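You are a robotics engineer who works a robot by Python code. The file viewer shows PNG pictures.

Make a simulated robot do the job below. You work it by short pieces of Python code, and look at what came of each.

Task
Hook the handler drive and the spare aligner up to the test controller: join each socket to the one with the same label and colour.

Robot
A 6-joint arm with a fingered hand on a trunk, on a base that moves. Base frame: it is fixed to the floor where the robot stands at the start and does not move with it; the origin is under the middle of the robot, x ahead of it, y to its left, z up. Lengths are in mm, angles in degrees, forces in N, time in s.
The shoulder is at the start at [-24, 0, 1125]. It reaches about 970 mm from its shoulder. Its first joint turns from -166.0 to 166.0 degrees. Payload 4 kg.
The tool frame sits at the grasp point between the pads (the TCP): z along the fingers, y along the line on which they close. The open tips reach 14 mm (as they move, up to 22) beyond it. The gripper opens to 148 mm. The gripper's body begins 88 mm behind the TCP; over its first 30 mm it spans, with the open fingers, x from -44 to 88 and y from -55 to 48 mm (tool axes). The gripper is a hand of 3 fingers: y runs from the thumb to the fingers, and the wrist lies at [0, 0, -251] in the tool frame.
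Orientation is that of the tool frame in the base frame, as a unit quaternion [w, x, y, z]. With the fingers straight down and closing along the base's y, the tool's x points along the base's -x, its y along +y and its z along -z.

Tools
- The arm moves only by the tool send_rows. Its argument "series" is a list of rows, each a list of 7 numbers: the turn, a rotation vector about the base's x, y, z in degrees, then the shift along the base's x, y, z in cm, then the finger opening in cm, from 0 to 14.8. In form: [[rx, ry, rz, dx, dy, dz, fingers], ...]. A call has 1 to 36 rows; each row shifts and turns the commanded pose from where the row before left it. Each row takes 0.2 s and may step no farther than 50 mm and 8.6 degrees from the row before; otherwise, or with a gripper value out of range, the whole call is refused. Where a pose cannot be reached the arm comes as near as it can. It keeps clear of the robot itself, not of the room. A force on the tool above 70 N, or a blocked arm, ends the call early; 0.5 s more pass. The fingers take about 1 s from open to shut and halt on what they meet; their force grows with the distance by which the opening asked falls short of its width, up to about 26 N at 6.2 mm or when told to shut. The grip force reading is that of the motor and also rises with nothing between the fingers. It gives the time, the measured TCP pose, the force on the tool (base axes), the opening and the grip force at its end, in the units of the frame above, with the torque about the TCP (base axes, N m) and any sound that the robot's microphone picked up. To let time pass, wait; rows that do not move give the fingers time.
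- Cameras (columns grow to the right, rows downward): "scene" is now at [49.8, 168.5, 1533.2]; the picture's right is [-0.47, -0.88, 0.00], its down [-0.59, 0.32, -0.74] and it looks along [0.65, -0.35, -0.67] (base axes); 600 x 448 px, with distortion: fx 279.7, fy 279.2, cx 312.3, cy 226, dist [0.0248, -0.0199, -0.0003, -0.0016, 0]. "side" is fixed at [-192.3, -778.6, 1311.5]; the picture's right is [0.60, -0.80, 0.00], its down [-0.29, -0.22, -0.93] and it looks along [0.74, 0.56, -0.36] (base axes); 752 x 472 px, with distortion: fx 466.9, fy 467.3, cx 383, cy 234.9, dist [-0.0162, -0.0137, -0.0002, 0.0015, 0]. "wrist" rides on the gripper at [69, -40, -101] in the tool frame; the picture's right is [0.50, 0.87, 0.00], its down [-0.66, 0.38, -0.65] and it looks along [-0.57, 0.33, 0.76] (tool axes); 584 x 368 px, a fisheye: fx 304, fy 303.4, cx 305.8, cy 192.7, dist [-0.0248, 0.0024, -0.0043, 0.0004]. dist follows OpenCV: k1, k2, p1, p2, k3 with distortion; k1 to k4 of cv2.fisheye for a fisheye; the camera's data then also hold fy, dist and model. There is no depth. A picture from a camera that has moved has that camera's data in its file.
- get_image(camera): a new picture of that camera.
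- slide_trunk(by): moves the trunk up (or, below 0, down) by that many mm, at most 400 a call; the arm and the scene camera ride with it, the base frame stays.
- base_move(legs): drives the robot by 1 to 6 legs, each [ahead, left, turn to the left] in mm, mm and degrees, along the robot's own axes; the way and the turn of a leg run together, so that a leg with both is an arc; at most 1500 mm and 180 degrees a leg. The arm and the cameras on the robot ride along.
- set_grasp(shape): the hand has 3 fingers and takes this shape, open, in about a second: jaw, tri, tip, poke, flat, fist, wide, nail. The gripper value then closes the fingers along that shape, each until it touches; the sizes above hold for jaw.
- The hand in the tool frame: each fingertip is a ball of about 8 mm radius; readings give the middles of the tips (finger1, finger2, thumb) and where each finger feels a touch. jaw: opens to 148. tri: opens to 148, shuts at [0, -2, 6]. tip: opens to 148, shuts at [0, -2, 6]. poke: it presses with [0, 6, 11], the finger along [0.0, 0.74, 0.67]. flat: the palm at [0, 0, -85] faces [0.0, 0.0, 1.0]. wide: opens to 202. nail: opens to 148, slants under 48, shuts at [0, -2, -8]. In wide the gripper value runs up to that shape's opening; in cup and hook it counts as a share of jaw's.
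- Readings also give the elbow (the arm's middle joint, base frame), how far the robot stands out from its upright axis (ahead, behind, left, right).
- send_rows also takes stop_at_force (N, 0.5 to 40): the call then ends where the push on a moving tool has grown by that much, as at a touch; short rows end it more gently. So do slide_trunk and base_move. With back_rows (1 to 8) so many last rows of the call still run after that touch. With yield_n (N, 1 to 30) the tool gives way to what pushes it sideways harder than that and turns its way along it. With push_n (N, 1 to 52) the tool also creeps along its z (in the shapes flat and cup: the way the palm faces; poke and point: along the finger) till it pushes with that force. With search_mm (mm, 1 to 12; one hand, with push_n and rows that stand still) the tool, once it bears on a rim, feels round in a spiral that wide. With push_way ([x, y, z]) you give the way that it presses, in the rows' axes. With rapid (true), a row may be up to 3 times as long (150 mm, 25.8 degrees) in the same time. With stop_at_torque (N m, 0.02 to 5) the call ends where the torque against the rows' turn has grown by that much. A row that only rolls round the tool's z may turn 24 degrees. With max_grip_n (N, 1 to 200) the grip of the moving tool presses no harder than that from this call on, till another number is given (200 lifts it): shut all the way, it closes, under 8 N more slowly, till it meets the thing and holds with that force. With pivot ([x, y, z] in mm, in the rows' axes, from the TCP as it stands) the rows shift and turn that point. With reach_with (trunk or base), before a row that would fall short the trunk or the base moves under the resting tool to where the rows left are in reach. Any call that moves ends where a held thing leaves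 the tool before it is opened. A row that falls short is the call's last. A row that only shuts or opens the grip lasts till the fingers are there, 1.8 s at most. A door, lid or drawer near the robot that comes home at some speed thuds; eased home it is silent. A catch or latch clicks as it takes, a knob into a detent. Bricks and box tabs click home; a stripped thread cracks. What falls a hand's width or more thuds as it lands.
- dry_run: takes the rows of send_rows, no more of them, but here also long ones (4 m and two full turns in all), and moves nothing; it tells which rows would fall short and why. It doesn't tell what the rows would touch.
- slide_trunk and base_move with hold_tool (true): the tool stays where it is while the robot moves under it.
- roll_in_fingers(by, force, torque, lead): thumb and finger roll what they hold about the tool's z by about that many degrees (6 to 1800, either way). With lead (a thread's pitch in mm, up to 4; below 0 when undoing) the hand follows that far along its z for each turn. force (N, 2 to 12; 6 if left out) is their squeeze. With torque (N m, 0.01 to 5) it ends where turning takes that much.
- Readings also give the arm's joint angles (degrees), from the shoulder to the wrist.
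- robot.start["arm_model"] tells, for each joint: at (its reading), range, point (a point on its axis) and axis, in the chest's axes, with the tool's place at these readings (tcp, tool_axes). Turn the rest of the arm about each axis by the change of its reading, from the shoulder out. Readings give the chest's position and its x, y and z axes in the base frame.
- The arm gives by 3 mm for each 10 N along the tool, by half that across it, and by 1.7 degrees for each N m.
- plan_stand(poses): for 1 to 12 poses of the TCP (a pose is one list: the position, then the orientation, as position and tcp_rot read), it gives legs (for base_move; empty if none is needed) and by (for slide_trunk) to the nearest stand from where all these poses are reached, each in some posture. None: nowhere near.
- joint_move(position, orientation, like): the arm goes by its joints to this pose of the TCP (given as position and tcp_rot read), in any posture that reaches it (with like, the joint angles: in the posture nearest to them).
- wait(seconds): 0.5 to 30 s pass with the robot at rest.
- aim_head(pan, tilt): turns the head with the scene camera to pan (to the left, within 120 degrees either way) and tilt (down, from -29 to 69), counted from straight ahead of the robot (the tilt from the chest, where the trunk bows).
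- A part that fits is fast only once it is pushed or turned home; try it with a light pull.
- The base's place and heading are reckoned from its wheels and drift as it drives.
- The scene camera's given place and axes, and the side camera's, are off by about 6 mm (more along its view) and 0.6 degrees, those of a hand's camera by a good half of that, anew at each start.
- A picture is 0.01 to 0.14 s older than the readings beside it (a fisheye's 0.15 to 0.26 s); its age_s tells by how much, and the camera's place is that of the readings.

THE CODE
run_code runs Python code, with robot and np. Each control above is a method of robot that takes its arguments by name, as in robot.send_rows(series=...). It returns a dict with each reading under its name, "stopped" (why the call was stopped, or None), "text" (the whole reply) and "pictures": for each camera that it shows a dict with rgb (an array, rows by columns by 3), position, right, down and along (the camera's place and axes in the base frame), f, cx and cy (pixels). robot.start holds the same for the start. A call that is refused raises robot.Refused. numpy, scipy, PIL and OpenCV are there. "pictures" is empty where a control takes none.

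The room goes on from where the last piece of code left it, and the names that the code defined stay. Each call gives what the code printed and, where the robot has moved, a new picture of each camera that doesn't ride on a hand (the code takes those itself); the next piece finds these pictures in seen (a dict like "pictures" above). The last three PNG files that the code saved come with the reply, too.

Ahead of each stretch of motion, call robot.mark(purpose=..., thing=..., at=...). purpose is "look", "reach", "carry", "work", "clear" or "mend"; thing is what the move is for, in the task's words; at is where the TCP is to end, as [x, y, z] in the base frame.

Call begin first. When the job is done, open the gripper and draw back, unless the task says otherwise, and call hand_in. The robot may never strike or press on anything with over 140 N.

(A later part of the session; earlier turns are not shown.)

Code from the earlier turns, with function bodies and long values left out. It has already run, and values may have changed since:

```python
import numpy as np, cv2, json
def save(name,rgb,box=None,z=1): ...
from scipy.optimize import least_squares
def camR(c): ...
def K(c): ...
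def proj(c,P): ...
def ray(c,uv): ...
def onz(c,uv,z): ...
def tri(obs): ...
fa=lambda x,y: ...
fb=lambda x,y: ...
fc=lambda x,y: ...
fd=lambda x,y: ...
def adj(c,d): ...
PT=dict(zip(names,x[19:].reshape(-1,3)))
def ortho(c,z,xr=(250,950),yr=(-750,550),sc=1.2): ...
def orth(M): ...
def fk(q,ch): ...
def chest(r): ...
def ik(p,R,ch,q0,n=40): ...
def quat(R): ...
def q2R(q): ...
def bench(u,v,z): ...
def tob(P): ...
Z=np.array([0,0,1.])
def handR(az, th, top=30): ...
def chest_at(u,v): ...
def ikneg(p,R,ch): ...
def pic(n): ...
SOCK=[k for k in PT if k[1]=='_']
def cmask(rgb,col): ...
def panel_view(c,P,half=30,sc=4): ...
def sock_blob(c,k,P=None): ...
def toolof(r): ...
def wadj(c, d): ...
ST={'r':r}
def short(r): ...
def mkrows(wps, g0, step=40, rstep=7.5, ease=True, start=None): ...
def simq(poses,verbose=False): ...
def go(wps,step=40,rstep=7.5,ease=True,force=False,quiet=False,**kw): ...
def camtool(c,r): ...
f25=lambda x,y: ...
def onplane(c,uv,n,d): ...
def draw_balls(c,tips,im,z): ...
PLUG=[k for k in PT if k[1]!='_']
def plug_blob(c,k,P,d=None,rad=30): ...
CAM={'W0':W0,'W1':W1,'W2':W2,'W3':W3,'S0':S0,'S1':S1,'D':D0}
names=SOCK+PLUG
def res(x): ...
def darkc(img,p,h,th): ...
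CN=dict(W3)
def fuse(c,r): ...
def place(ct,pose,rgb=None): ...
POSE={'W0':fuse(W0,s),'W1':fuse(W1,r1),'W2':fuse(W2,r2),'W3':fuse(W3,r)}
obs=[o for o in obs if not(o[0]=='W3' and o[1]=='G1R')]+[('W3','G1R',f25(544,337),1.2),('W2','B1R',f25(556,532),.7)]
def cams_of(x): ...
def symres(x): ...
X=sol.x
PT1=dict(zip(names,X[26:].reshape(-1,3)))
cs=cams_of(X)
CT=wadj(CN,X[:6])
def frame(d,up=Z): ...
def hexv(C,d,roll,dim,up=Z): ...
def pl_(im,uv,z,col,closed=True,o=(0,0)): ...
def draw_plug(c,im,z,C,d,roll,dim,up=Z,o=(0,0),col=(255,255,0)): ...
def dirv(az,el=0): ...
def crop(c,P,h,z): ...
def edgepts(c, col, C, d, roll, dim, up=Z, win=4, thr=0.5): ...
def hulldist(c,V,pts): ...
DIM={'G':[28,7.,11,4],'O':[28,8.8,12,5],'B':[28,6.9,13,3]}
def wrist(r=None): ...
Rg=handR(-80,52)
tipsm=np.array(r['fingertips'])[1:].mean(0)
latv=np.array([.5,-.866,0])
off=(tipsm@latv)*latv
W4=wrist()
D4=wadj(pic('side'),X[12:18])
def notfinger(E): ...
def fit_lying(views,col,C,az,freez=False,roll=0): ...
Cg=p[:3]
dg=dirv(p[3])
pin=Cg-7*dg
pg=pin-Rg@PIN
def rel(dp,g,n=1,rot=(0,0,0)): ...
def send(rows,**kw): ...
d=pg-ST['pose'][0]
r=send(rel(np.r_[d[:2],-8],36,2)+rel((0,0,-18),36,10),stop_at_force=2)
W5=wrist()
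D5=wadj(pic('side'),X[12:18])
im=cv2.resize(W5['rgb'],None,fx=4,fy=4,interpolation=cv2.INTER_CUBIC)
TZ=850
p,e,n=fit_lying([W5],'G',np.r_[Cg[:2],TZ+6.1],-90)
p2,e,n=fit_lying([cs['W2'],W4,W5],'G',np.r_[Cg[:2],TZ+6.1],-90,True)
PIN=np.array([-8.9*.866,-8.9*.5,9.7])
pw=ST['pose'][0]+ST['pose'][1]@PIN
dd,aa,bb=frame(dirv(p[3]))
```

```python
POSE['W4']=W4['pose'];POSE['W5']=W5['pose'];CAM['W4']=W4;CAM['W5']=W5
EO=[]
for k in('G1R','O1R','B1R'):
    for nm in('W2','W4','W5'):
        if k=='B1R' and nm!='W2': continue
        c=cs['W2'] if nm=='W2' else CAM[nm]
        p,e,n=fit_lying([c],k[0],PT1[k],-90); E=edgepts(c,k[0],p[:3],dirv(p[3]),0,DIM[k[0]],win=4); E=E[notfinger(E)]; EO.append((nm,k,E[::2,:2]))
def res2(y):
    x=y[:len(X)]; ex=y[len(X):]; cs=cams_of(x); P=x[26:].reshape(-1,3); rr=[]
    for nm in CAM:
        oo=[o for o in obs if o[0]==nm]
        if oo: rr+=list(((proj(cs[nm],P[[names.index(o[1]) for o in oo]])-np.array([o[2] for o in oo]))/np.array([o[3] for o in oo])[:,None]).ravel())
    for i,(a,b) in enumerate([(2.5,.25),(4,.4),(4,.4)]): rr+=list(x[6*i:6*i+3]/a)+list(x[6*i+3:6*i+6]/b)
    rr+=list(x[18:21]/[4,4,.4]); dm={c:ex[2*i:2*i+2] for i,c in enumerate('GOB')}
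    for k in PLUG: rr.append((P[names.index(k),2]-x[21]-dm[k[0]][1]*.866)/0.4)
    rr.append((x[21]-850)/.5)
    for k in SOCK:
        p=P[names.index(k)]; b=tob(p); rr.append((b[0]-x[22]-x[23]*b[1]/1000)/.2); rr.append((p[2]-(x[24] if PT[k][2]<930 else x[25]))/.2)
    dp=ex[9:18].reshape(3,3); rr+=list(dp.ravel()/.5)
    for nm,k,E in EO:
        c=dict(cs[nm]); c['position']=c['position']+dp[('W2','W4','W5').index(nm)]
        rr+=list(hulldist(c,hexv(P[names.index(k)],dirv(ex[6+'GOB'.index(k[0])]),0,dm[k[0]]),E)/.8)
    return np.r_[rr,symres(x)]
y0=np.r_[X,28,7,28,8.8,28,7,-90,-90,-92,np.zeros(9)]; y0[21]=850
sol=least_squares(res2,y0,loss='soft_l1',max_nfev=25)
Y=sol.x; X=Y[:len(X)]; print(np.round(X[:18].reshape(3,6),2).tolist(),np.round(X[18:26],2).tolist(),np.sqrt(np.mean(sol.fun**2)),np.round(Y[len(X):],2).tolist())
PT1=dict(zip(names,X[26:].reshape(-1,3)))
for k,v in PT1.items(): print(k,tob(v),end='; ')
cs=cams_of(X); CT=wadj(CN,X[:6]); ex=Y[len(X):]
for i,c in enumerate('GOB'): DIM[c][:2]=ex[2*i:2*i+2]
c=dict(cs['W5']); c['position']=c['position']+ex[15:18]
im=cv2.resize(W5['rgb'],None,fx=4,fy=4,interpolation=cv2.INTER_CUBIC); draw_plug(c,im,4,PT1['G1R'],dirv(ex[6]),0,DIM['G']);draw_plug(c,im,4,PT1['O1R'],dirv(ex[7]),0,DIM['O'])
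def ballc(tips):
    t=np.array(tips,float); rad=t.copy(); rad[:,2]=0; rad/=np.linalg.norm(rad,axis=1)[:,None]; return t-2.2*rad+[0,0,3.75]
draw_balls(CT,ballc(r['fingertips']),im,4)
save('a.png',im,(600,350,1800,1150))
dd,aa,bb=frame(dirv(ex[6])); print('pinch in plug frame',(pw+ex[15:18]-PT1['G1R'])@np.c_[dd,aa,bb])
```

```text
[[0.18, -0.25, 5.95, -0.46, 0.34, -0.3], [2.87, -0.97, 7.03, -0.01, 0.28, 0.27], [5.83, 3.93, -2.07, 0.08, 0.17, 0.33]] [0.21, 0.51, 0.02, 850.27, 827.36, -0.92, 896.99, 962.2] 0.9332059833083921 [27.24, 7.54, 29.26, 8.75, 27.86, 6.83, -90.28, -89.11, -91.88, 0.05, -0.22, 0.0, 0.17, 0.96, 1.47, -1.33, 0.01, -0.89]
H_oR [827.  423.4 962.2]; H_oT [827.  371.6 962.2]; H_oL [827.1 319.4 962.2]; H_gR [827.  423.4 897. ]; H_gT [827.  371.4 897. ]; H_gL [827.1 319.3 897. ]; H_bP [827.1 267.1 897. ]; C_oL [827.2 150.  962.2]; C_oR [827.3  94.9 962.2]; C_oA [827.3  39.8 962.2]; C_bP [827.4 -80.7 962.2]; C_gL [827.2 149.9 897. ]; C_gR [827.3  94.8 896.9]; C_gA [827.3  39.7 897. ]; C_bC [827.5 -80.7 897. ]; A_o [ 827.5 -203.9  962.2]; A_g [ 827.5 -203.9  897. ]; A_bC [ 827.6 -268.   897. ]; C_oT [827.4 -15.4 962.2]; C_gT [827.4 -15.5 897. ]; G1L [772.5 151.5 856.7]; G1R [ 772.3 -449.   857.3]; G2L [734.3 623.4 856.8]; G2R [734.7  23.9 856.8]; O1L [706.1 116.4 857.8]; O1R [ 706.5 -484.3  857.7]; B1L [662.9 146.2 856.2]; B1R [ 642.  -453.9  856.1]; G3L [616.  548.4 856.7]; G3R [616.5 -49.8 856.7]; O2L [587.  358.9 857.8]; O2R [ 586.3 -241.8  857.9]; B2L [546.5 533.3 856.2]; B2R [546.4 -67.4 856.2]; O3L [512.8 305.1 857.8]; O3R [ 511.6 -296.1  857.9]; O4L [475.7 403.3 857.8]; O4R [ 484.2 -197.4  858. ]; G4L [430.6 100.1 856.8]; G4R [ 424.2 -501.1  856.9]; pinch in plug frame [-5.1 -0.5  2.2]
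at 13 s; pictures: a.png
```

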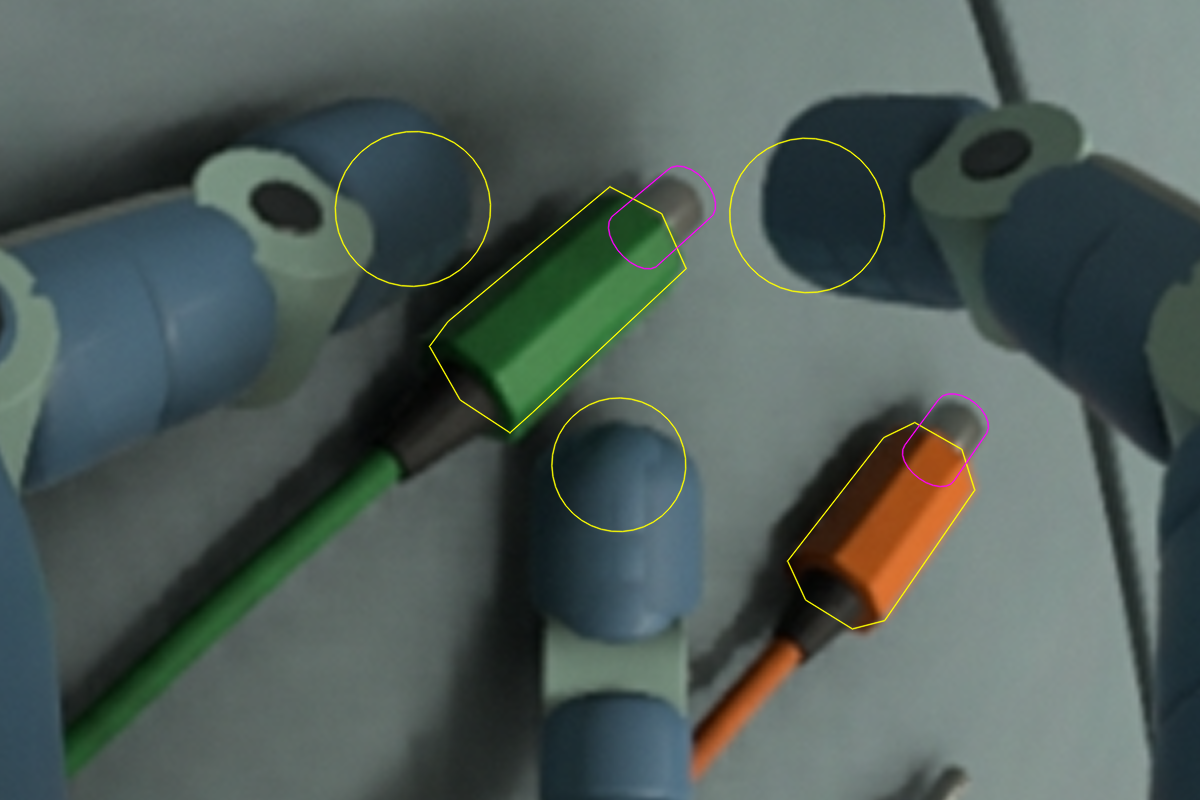

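```python
dg=dirv(-90)
r=send(rel(-dg*1.0-Z*1.5,30)+rel(-Z*1.0,27)+rel((0,0,0),0,2))
def show(W,name='a.png',plug=None,box=(600,250,1800,1050)):
    im=cv2.resize(W['rgb'],None,fx=4,fy=4,interpolation=cv2.INTER_CUBIC); draw_balls(CT,W['tips'],im,4)
    if plug: draw_plug(plug[0],im,4,*plug[1:])
    save(name,im,box)
W6=wrist(); D6=wadj(pic('side'),X[12:18])
show(W6,plug=(W6,PT1['G1R'],dg,0,DIM['G'])); save('b.png',D6['rgb'],(480,200,620,350),7)
```

```text
TCP(bench) [ 771.4 -440.3  870.6] {'time': 13.9, 'stopped': None, 'contact_force': [-0.5, 0.1, 1.5], 'torque': [0.03, 0.02, -0.01], 'finger_gap': 17.9, 'grasp_force': 0.0, 'fingertips': [[11.2, 7.0, 4.6], [-9.3, 7.9, 4.4], [-0.4, -19.5, 5.9]], 'joint angles': [28.0, 59.3, 0.0, 69.0, 101.6, -36.2, -3.5]} ['mean force: [-0.07, 0.53, 2.35]', 'touch: [-, [-11.0, 2.0, 6.9], -]', "joints allow a turn about the tool's z of: [170.0, -170.0]"]
at 14 s; pictures: scene, side, a.png, b.png
```

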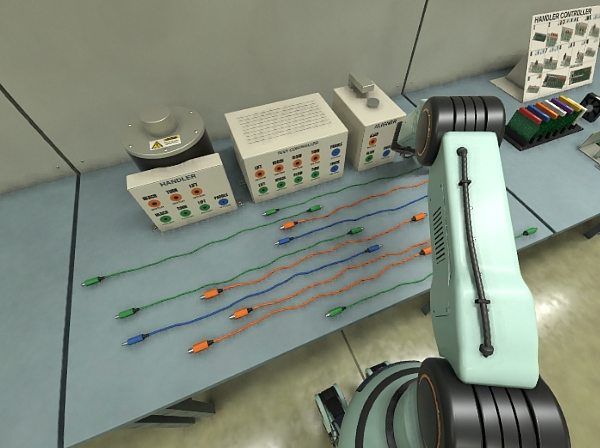

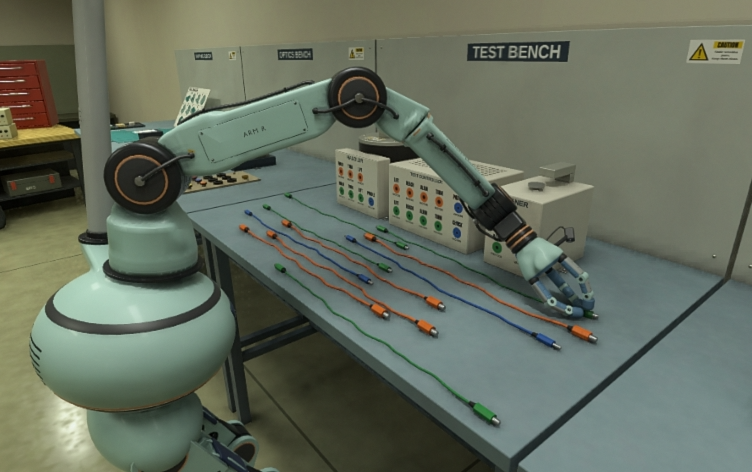

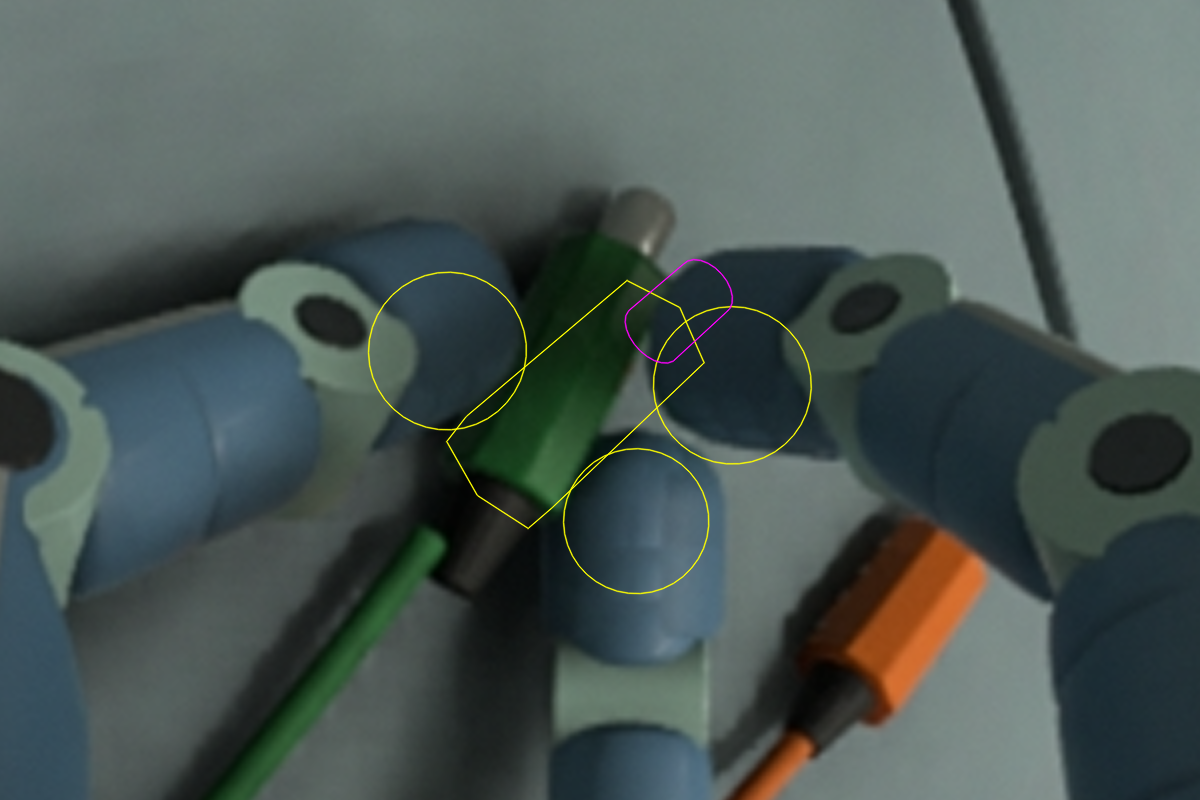

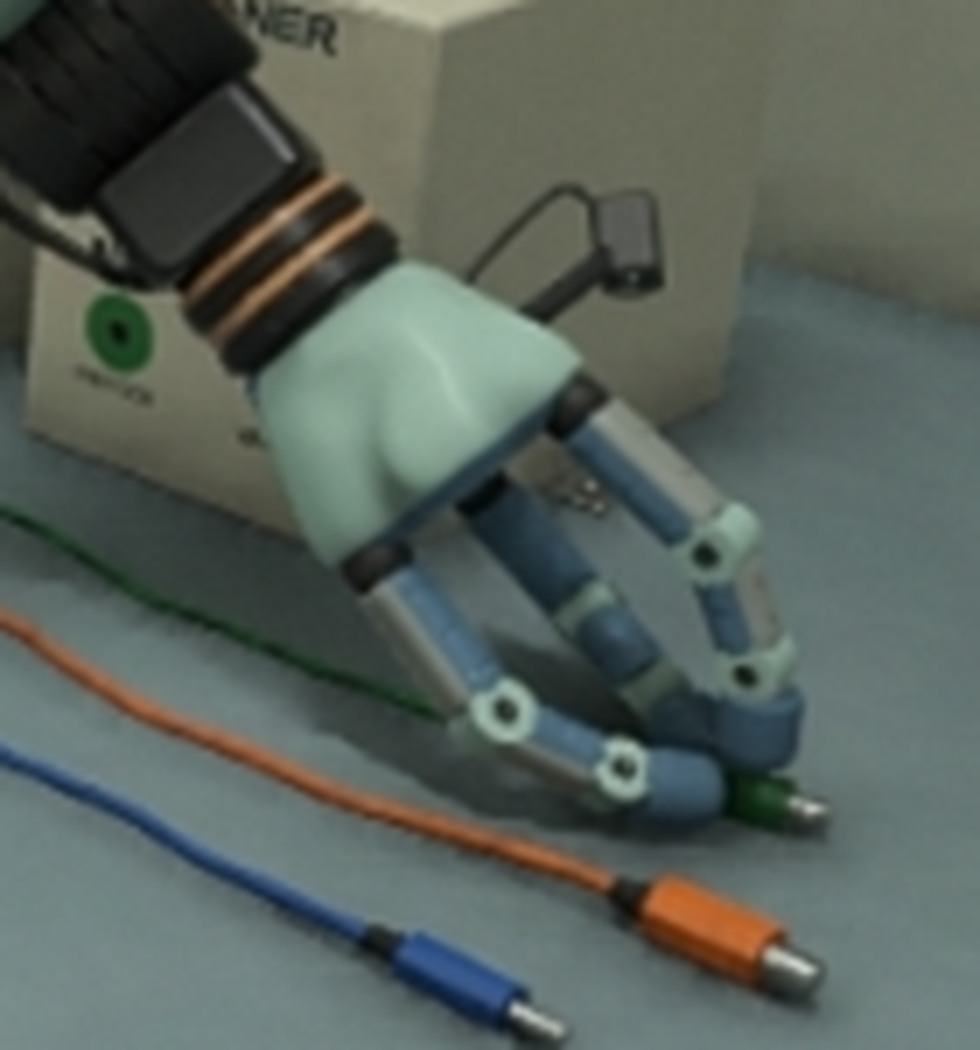

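```python
r=robot.wait(seconds=0.5); ST['r']=r; short(r)
W6=wrist(); D6=wadj(pic('side'),X[12:18])
show(W6,plug=(W6,PT1['G1R'],dg,0,DIM['G'])); save('b.png',D6['rgb'],(480,200,620,350),7)
```

```text
TCP(bench) [ 771.6 -439.5  870.5] {'time': 14.6, 'stopped': None, 'contact_force': [0.2, -0.1, 2.2], 'torque': [-0.11, -0.03, -0.01], 'finger_gap': 11.9, 'grasp_force': 26.1, 'fingertips': [[4.3, 0.0, 4.4], [-6.1, 5.2, 5.2], [-0.3, -17.1, 3.7]], 'joint angles': [28.0, 59.4, 0.0, 68.9, 101.6, -36.2, -3.5]} ['mean force: [-0.85, 0.5, 1.4]', 'touch: [-, -, [-2.5, -12.5, 6.0]]']
at 15 s; pictures: scene, side, a.png, b.png
```

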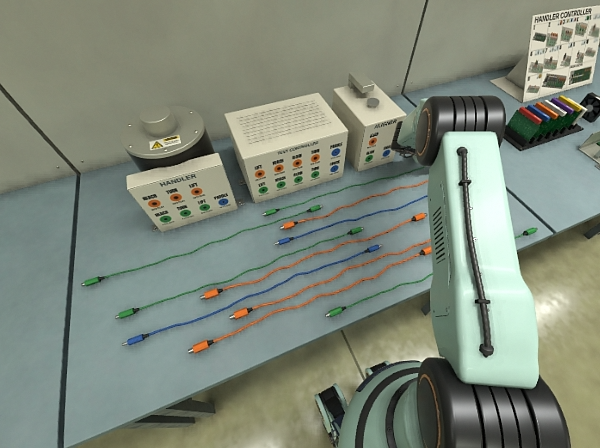

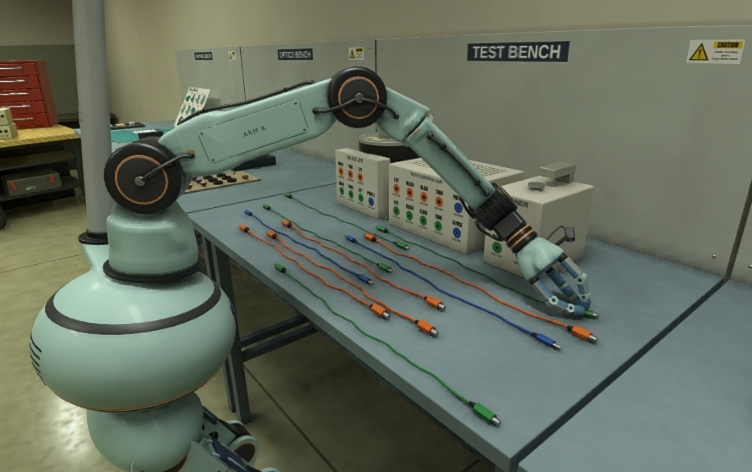

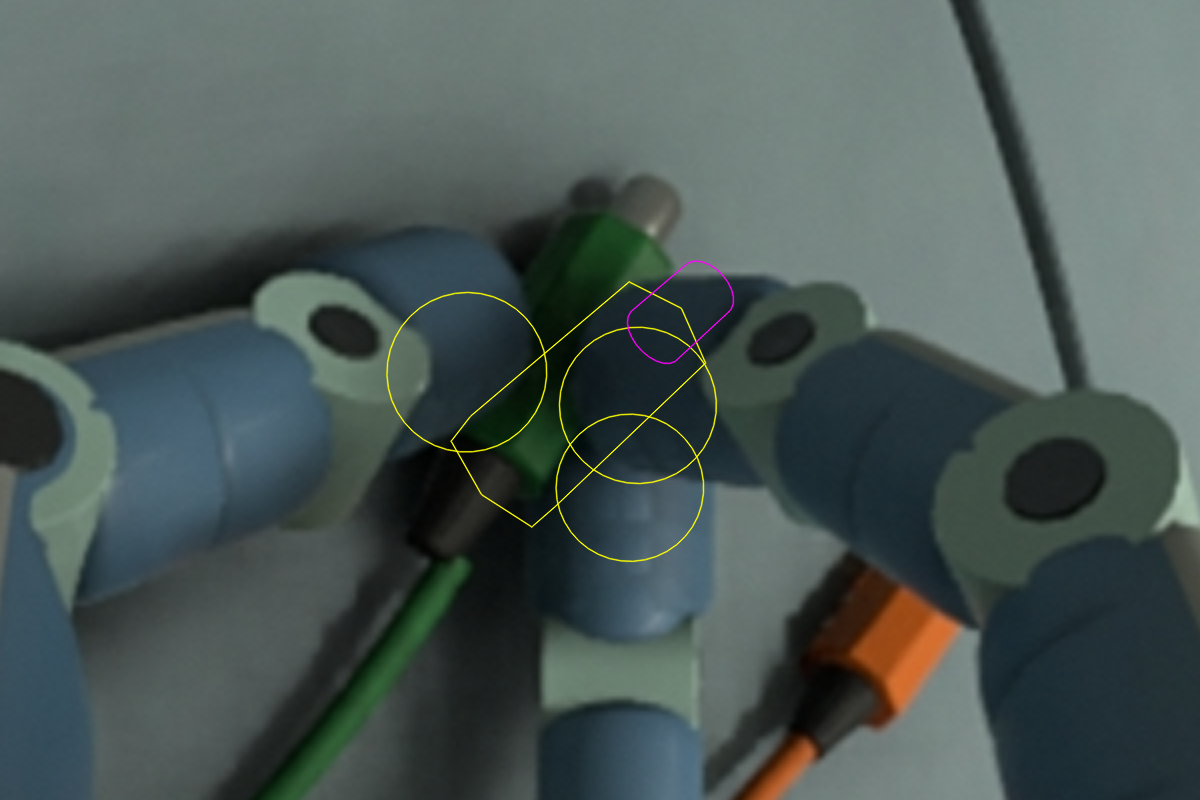

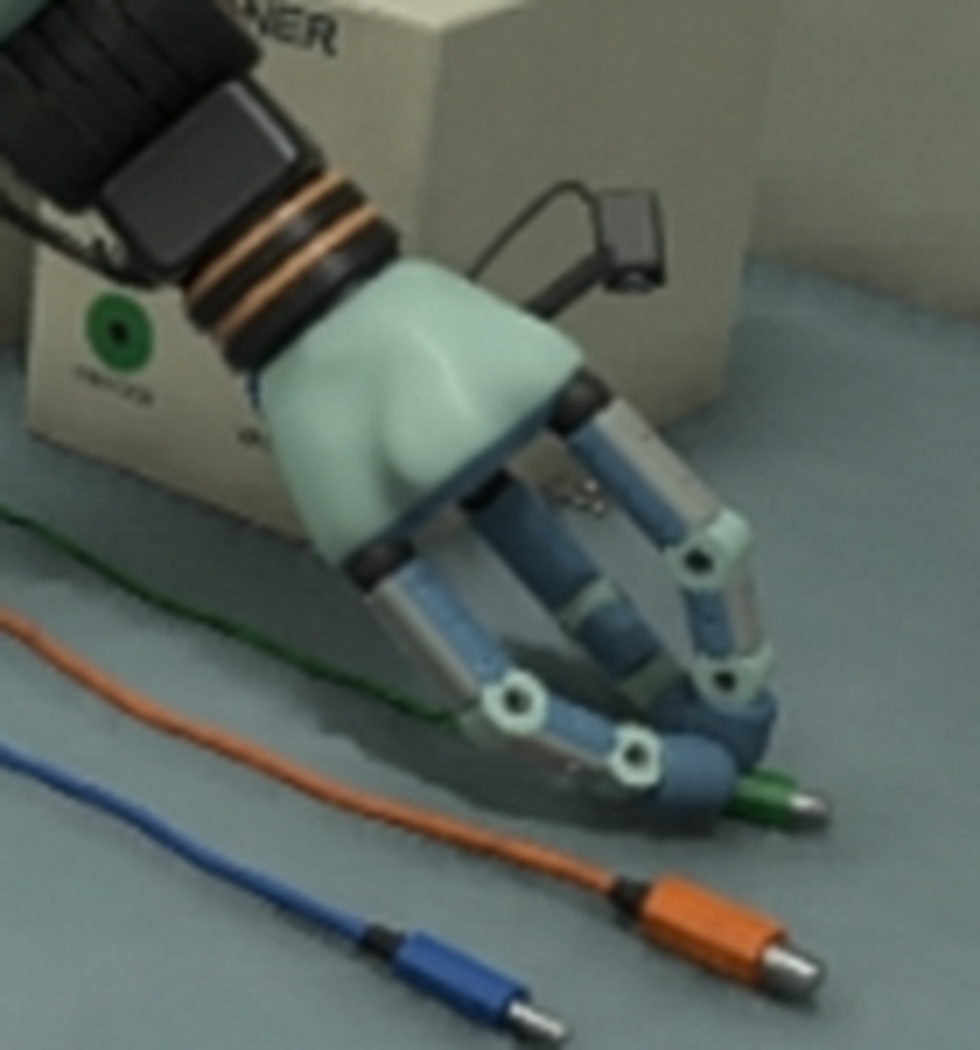

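```python
f4=lambda x,y,o=(600,250):np.array(((x+o[0]+.5)/4-.5,(y+o[1]+.5)/4-.5))
f7=lambda x,y:np.array((480+(x+.5)/7-.5,200+(y+.5)/7-.5))
Dc=dict(cs['D']); Dc['rgb']=D6['rgb']
tp=tri([(W6,f4(652,200)),(Dc,f7(822,808))]); print(tob(tp[0]),tp[1])
for z in(856.5,859):
    a=onz(W6,f4(652,200),z)[0]; b=onz(W6,f4(437,540),z)[0]; print(tob(a),tob(b),np.linalg.norm(a-b),np.degrees(np.arctan2(*(tob(a)-tob(b))[[1,0]])))
a=onz(W5,f4(682,200,(600,350)),856.5)[0]; b=onz(W5,f4(400,462,(600,350)),856.5)[0]; print('before',tob(a),tob(b),np.linalg.norm(a-b))
p,R=W6['pose']; print(tob(W6['tips']@R.T+p), tob(R@np.array([-2.5,-12.5,6])+p))
ims=[pic('wrist')['rgb'] for _ in range(3)]
a=np.mean(ims,0); a=255*(a/255)**0.6
save('a.png',a,(230,90,370,230),7)
```

```text
[ 786.1 -472.2  856.7] [array([ 0.4, -0.6]), array([-0.2,  0.1])]
[ 785.9 -471.9  856.5] [ 771.2 -425.1  856.5] 49.11972177434913 -72.57596926748187
[ 786.9 -469.7  859. ] [ 772.5 -423.9  859. ] 47.94350528000199 -72.57596926748185
before [ 771.7 -473.   856.5] [ 771.  -421.9  856.5] 51.11914961077457
[[ 775.2 -445.   871.6]
 [ 765.1 -443.5  866. ]
 [ 786.1 -434.7  862.2]] [ 781.5 -437.6  861.1]
at 15 s; pictures: a.png
```

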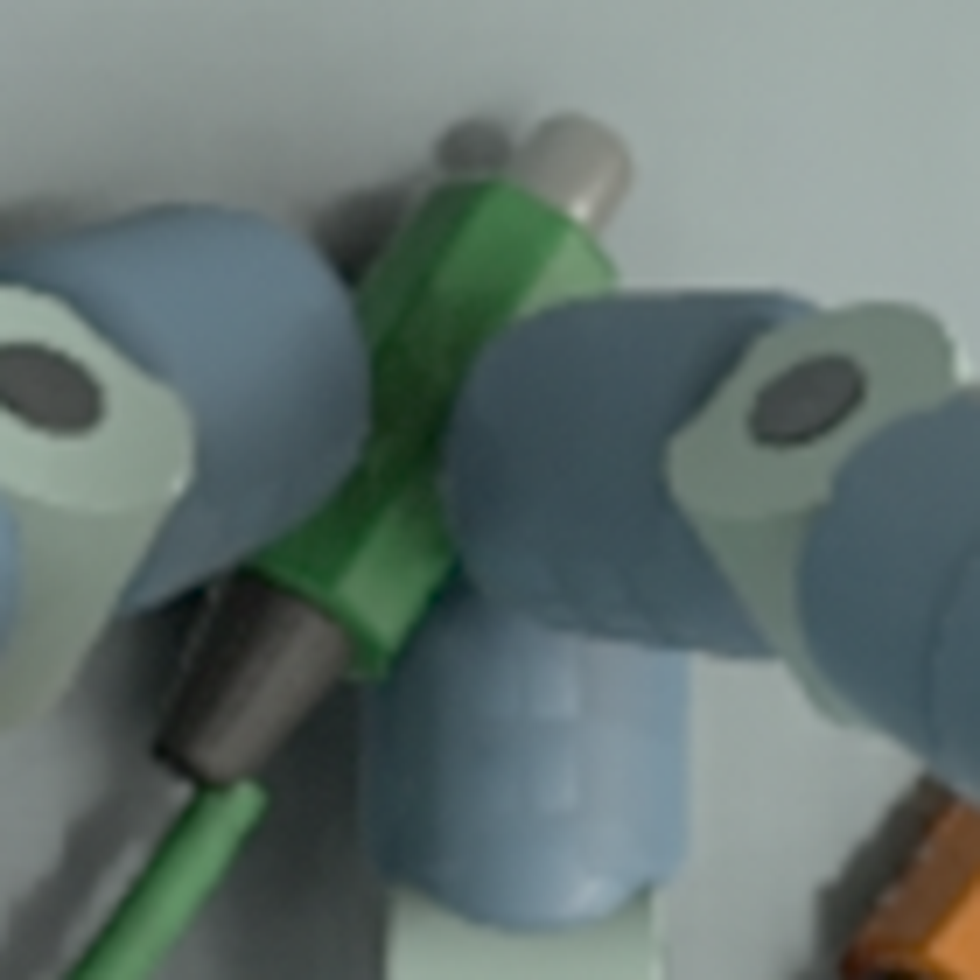

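```python
r=send(rel((0,0,8),0,2))
W7=wrist(); D7=pic('side')
show(W7); save('b.png',D7['rgb'],(480,200,620,350),7)
```

```text
TCP(bench) [ 772.6 -439.8  876. ] {'time': 15.7, 'stopped': 'stopped in row 2: the held thing left the tool; the commanded pose is now the measured one', 'contact_force': [0.2, 0.9, 1.3], 'torque': [-0.03, 0.0, -0.01], 'finger_gap': 0.1, 'grasp_force': 22.9, 'fingertips': [[7.6, 2.7, 6.6], [-5.2, 4.9, 6.5], [-0.4, -11.1, 7.0]], 'joint angles': [28.0, 58.8, 0.0, 69.0, 102.1, -36.2, -4.1]} ['touch: [-, [-4.0, 2.9, 11.9], [-5.5, -10.9, 14.0]]', "joints allow a turn about the tool's z of: [170.0, -170.0]", 'stopped in row 2: the held thing left the tool; the commanded pose is now the measured one']
at 16 s; pictures: scene, side, a.png, b.png
```

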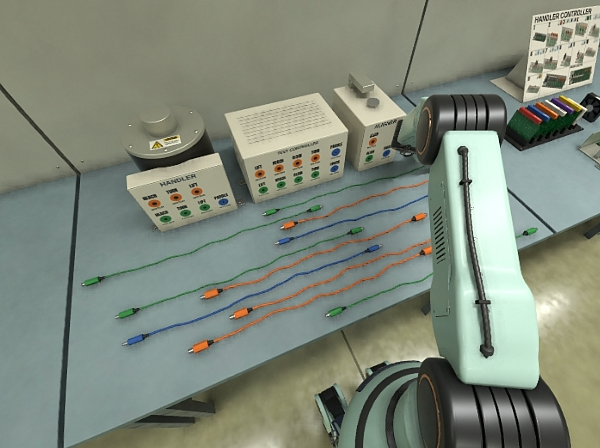

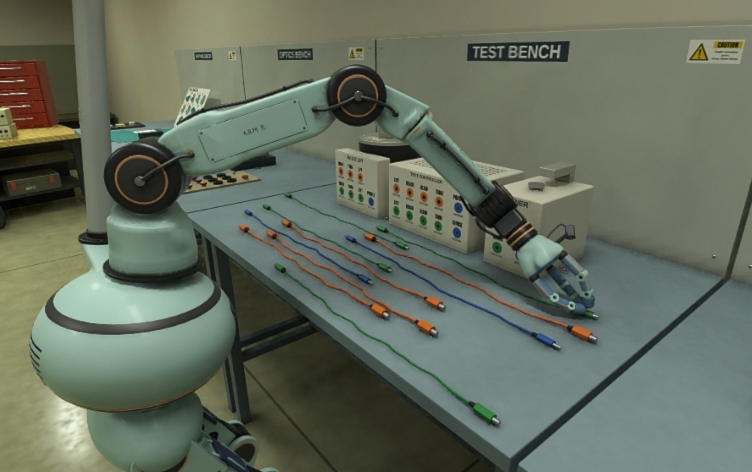

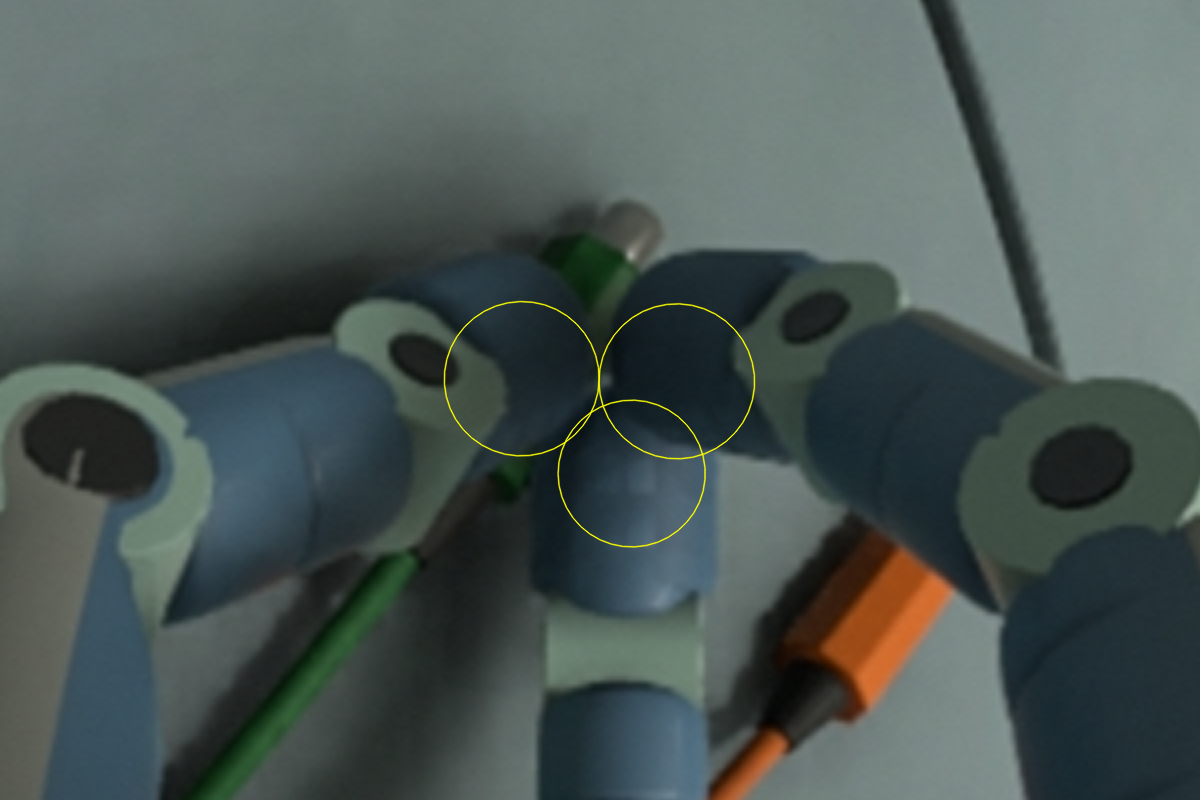

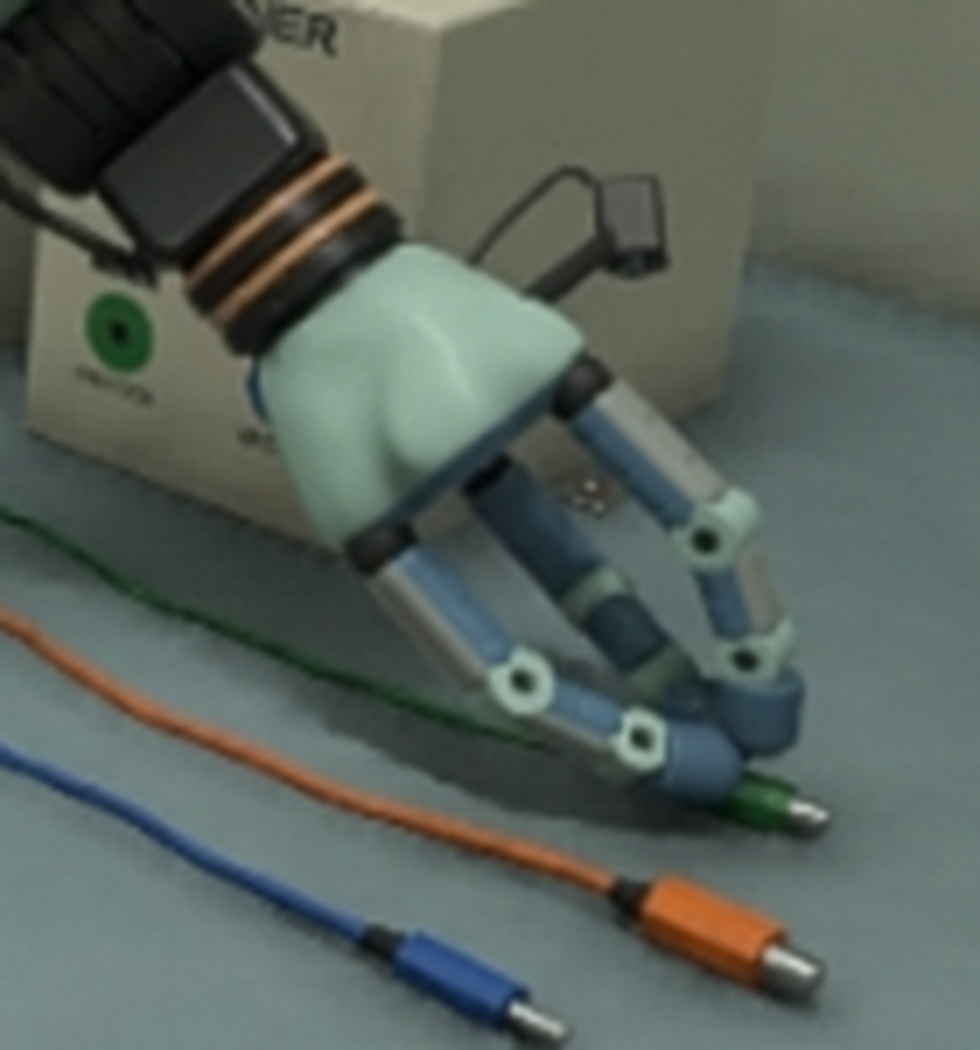

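```python
robot.mark(purpose='mend',thing='green lead for ALIGN',at=[float(a) for a in r['position']])
r=send(rel((0,0,0),28,3))
W8=wrist()
p,e,n=fit_lying([W8],'G',bench(779,-449,857),-76); print(tob(p[:3]),p[3],e,n)
show(W8,plug=(W8,p[:3],dirv(p[3]),0,DIM['G']))
print(tob(W8['tips']@W8['pose'][1].T+W8['pose'][0]))
```

```text
TCP(bench) [ 772.5 -439.9  875.6] {'time': 17.1, 'stopped': None, 'contact_force': [0.4, -0.1, 0.9], 'torque': [-0.01, -0.01, 0.03], 'finger_gap': 28.1, 'grasp_force': 0.2, 'fingertips': [[19.4, 9.9, 6.0], [-20.1, 11.0, 5.5], [-0.3, -22.0, 6.6]], 'joint angles': [28.0, 58.9, 0.0, 69.0, 102.1, -36.2, -4.1]} ['mean force: [-0.07, -0.02, 0.98]', "joints allow a turn about the tool's z of: [170.0, -170.0]"]
[ 776.6 -450.9  857. ] -77.60375203909358 0.5369226738318726 [122]
[[ 776.5 -457.7  888.4]
 [ 752.4 -440.5  862.2]
 [ 790.5 -435.   862.1]]
at 17 s; pictures: scene, side, a.png
```

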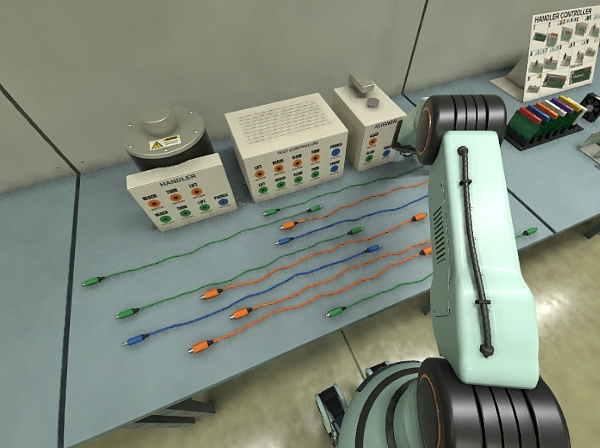

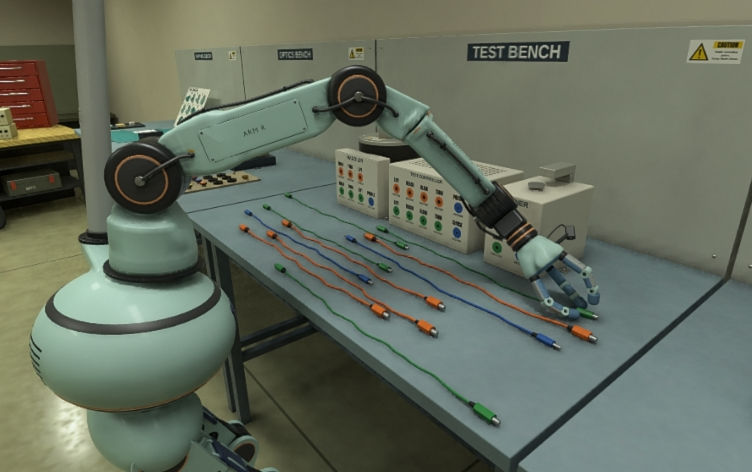

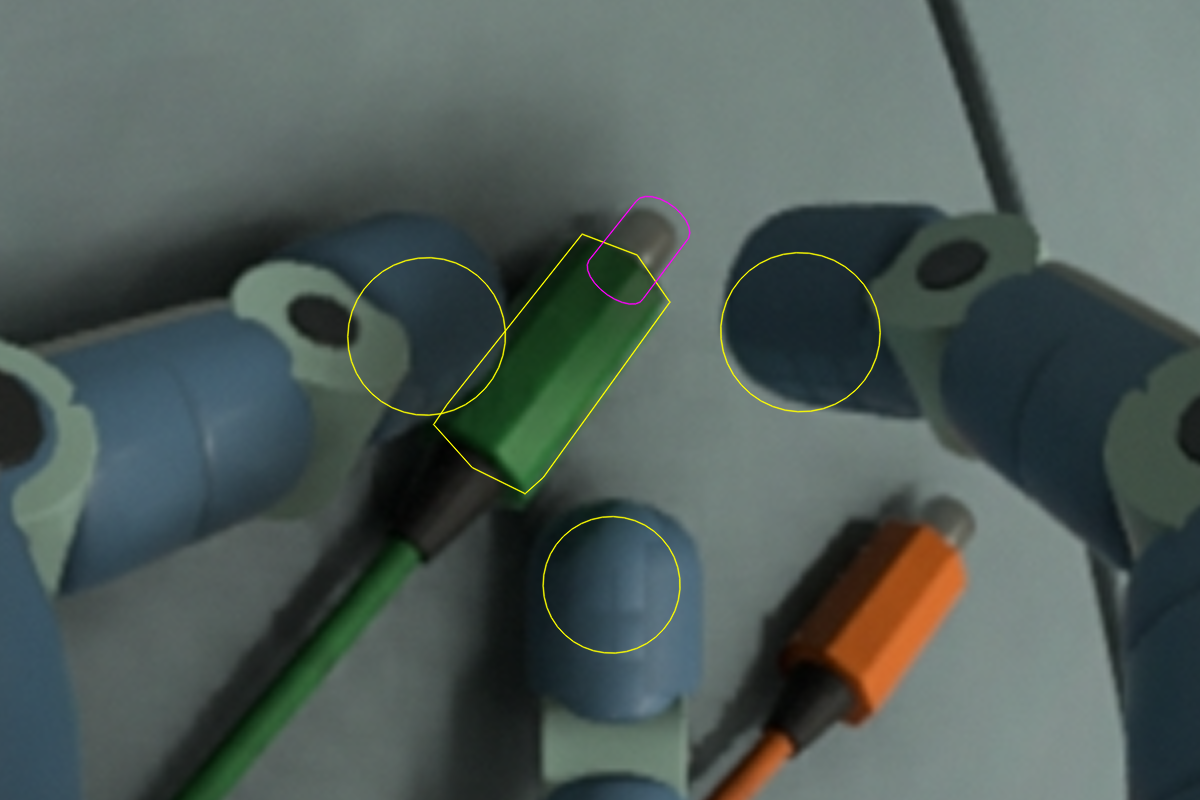

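```python
dg=dirv(-77.6); dd,aa,bb=frame(dg)
r=send(rel(dd*2.5+aa*2.0-Z*3.0,28)+rel(-Z*1.0,24)+rel(-Z*1.0,20))
def tipsw(r): 
    p,R=toolof(r); return tob(np.array(r['fingertips'])@R.T+p)
print(tipsw(r))
r=send(rel(-Z*0.9,16)); print(tipsw(r))
W8=wrist(); show(W8,plug=(W8,p[:3],dirv(p[3]),0,DIM['G']))
```

```text
TCP(bench) [ 775.7 -442.1  869.8] {'time': 18.1, 'stopped': None, 'contact_force': [0.3, 0.1, -1.1], 'torque': [-0.03, -0.02, 0.02], 'finger_gap': 19.9, 'grasp_force': 4.3, 'fingertips': [[6.1, 3.7, 1.2], [-9.2, 7.7, 3.1], [0.2, -14.1, 3.8]], 'joint angles': [28.0, 59.9, 0.0, 67.7, 102.5, -36.3, -4.6]} ['touch: [-, [-8.7, 1.6, 6.8], [-3.6, -9.8, 5.0]]', "joints allow a turn about the tool's z of: [170.0, -160.0]"]
[[ 776.5 -447.4  874.7]
 [ 764.6 -444.   864.7]
 [ 787.6 -438.7  862. ]]
TCP(bench) [ 774.9 -440.5  870.8] {'time': 18.9, 'stopped': None, 'contact_force': [-0.5, 0.8, 1.7], 'torque': [0.01, 0.02, 0.02], 'finger_gap': 17.0, 'grasp_force': 5.5, 'fingertips': [[5.2, 3.3, 1.4], [-10.0, 8.2, 4.9], [0.2, -14.1, 3.8]], 'joint angles': [28.0, 60.1, 0.0, 67.4, 102.7, -36.3, -4.8]} ['touch: [-, [-9.2, 1.7, 5.7], [-5.4, -8.5, 5.9]]', "joints allow a turn about the tool's z of: [170.0, -160.0]"]
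[[ 775.5 -445.3  874.8]
 [ 763.2 -443.6  864.2]
 [ 786.8 -437.1  863.1]]
at 19 s; pictures: scene, side, a.png
```

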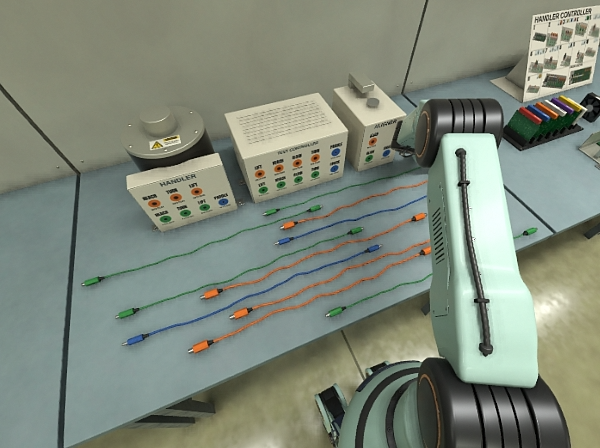

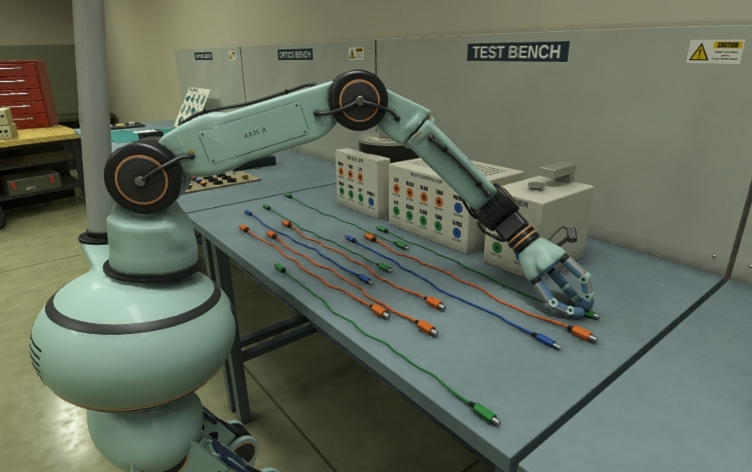

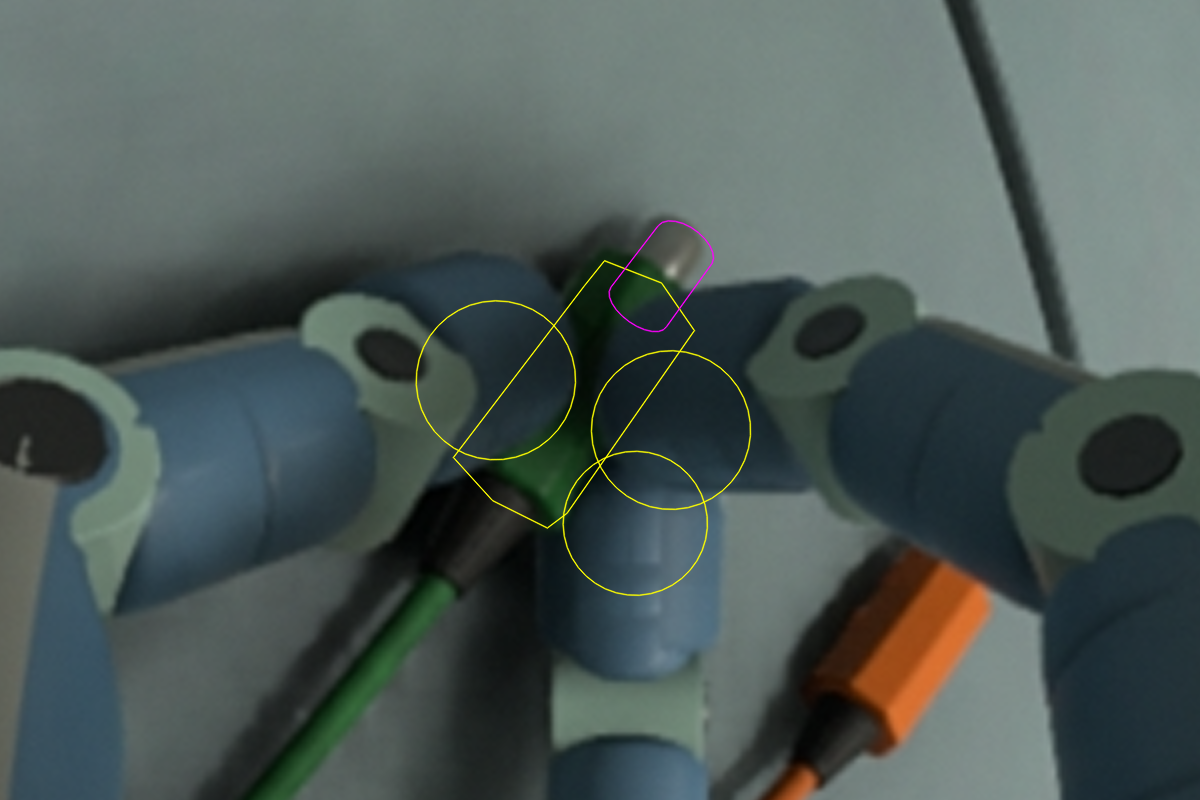

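```python
r=send(rel((0,0,0),27,2)+rel(-Z*2.5,27,2)+rel((0,0,0),27,2)); print(tipsw(r))
W8=wrist(); show(W8,plug=(W8,p[:3],dirv(p[3]),0,DIM['G']))
```

```text
TCP(bench) [ 774.7 -440.6  870.4] {'time': 21.1, 'stopped': None, 'contact_force': [1.0, -2.6, 7.3], 'torque': [-0.09, -0.13, -0.04], 'finger_gap': 26.8, 'grasp_force': 0.0, 'fingertips': [[15.6, 10.1, 5.2], [-17.3, 10.0, 5.5], [-0.3, -19.7, 5.4]], 'joint angles': [28.0, 60.1, 0.0, 67.5, 102.0, -36.3, -4.0]} ['mean force: [0.99, -1.63, 6.07]', 'touch: [-, -, [-4.4, -20.1, 13.7]]', "joints allow a turn about the tool's z of: [170.0, -160.0]"]
[[ 776.4 -456.1  881.8]
 [ 757.4 -441.9  859. ]
 [ 791.1 -435.7  859.2]]
at 21 s; pictures: scene, side, a.png
```

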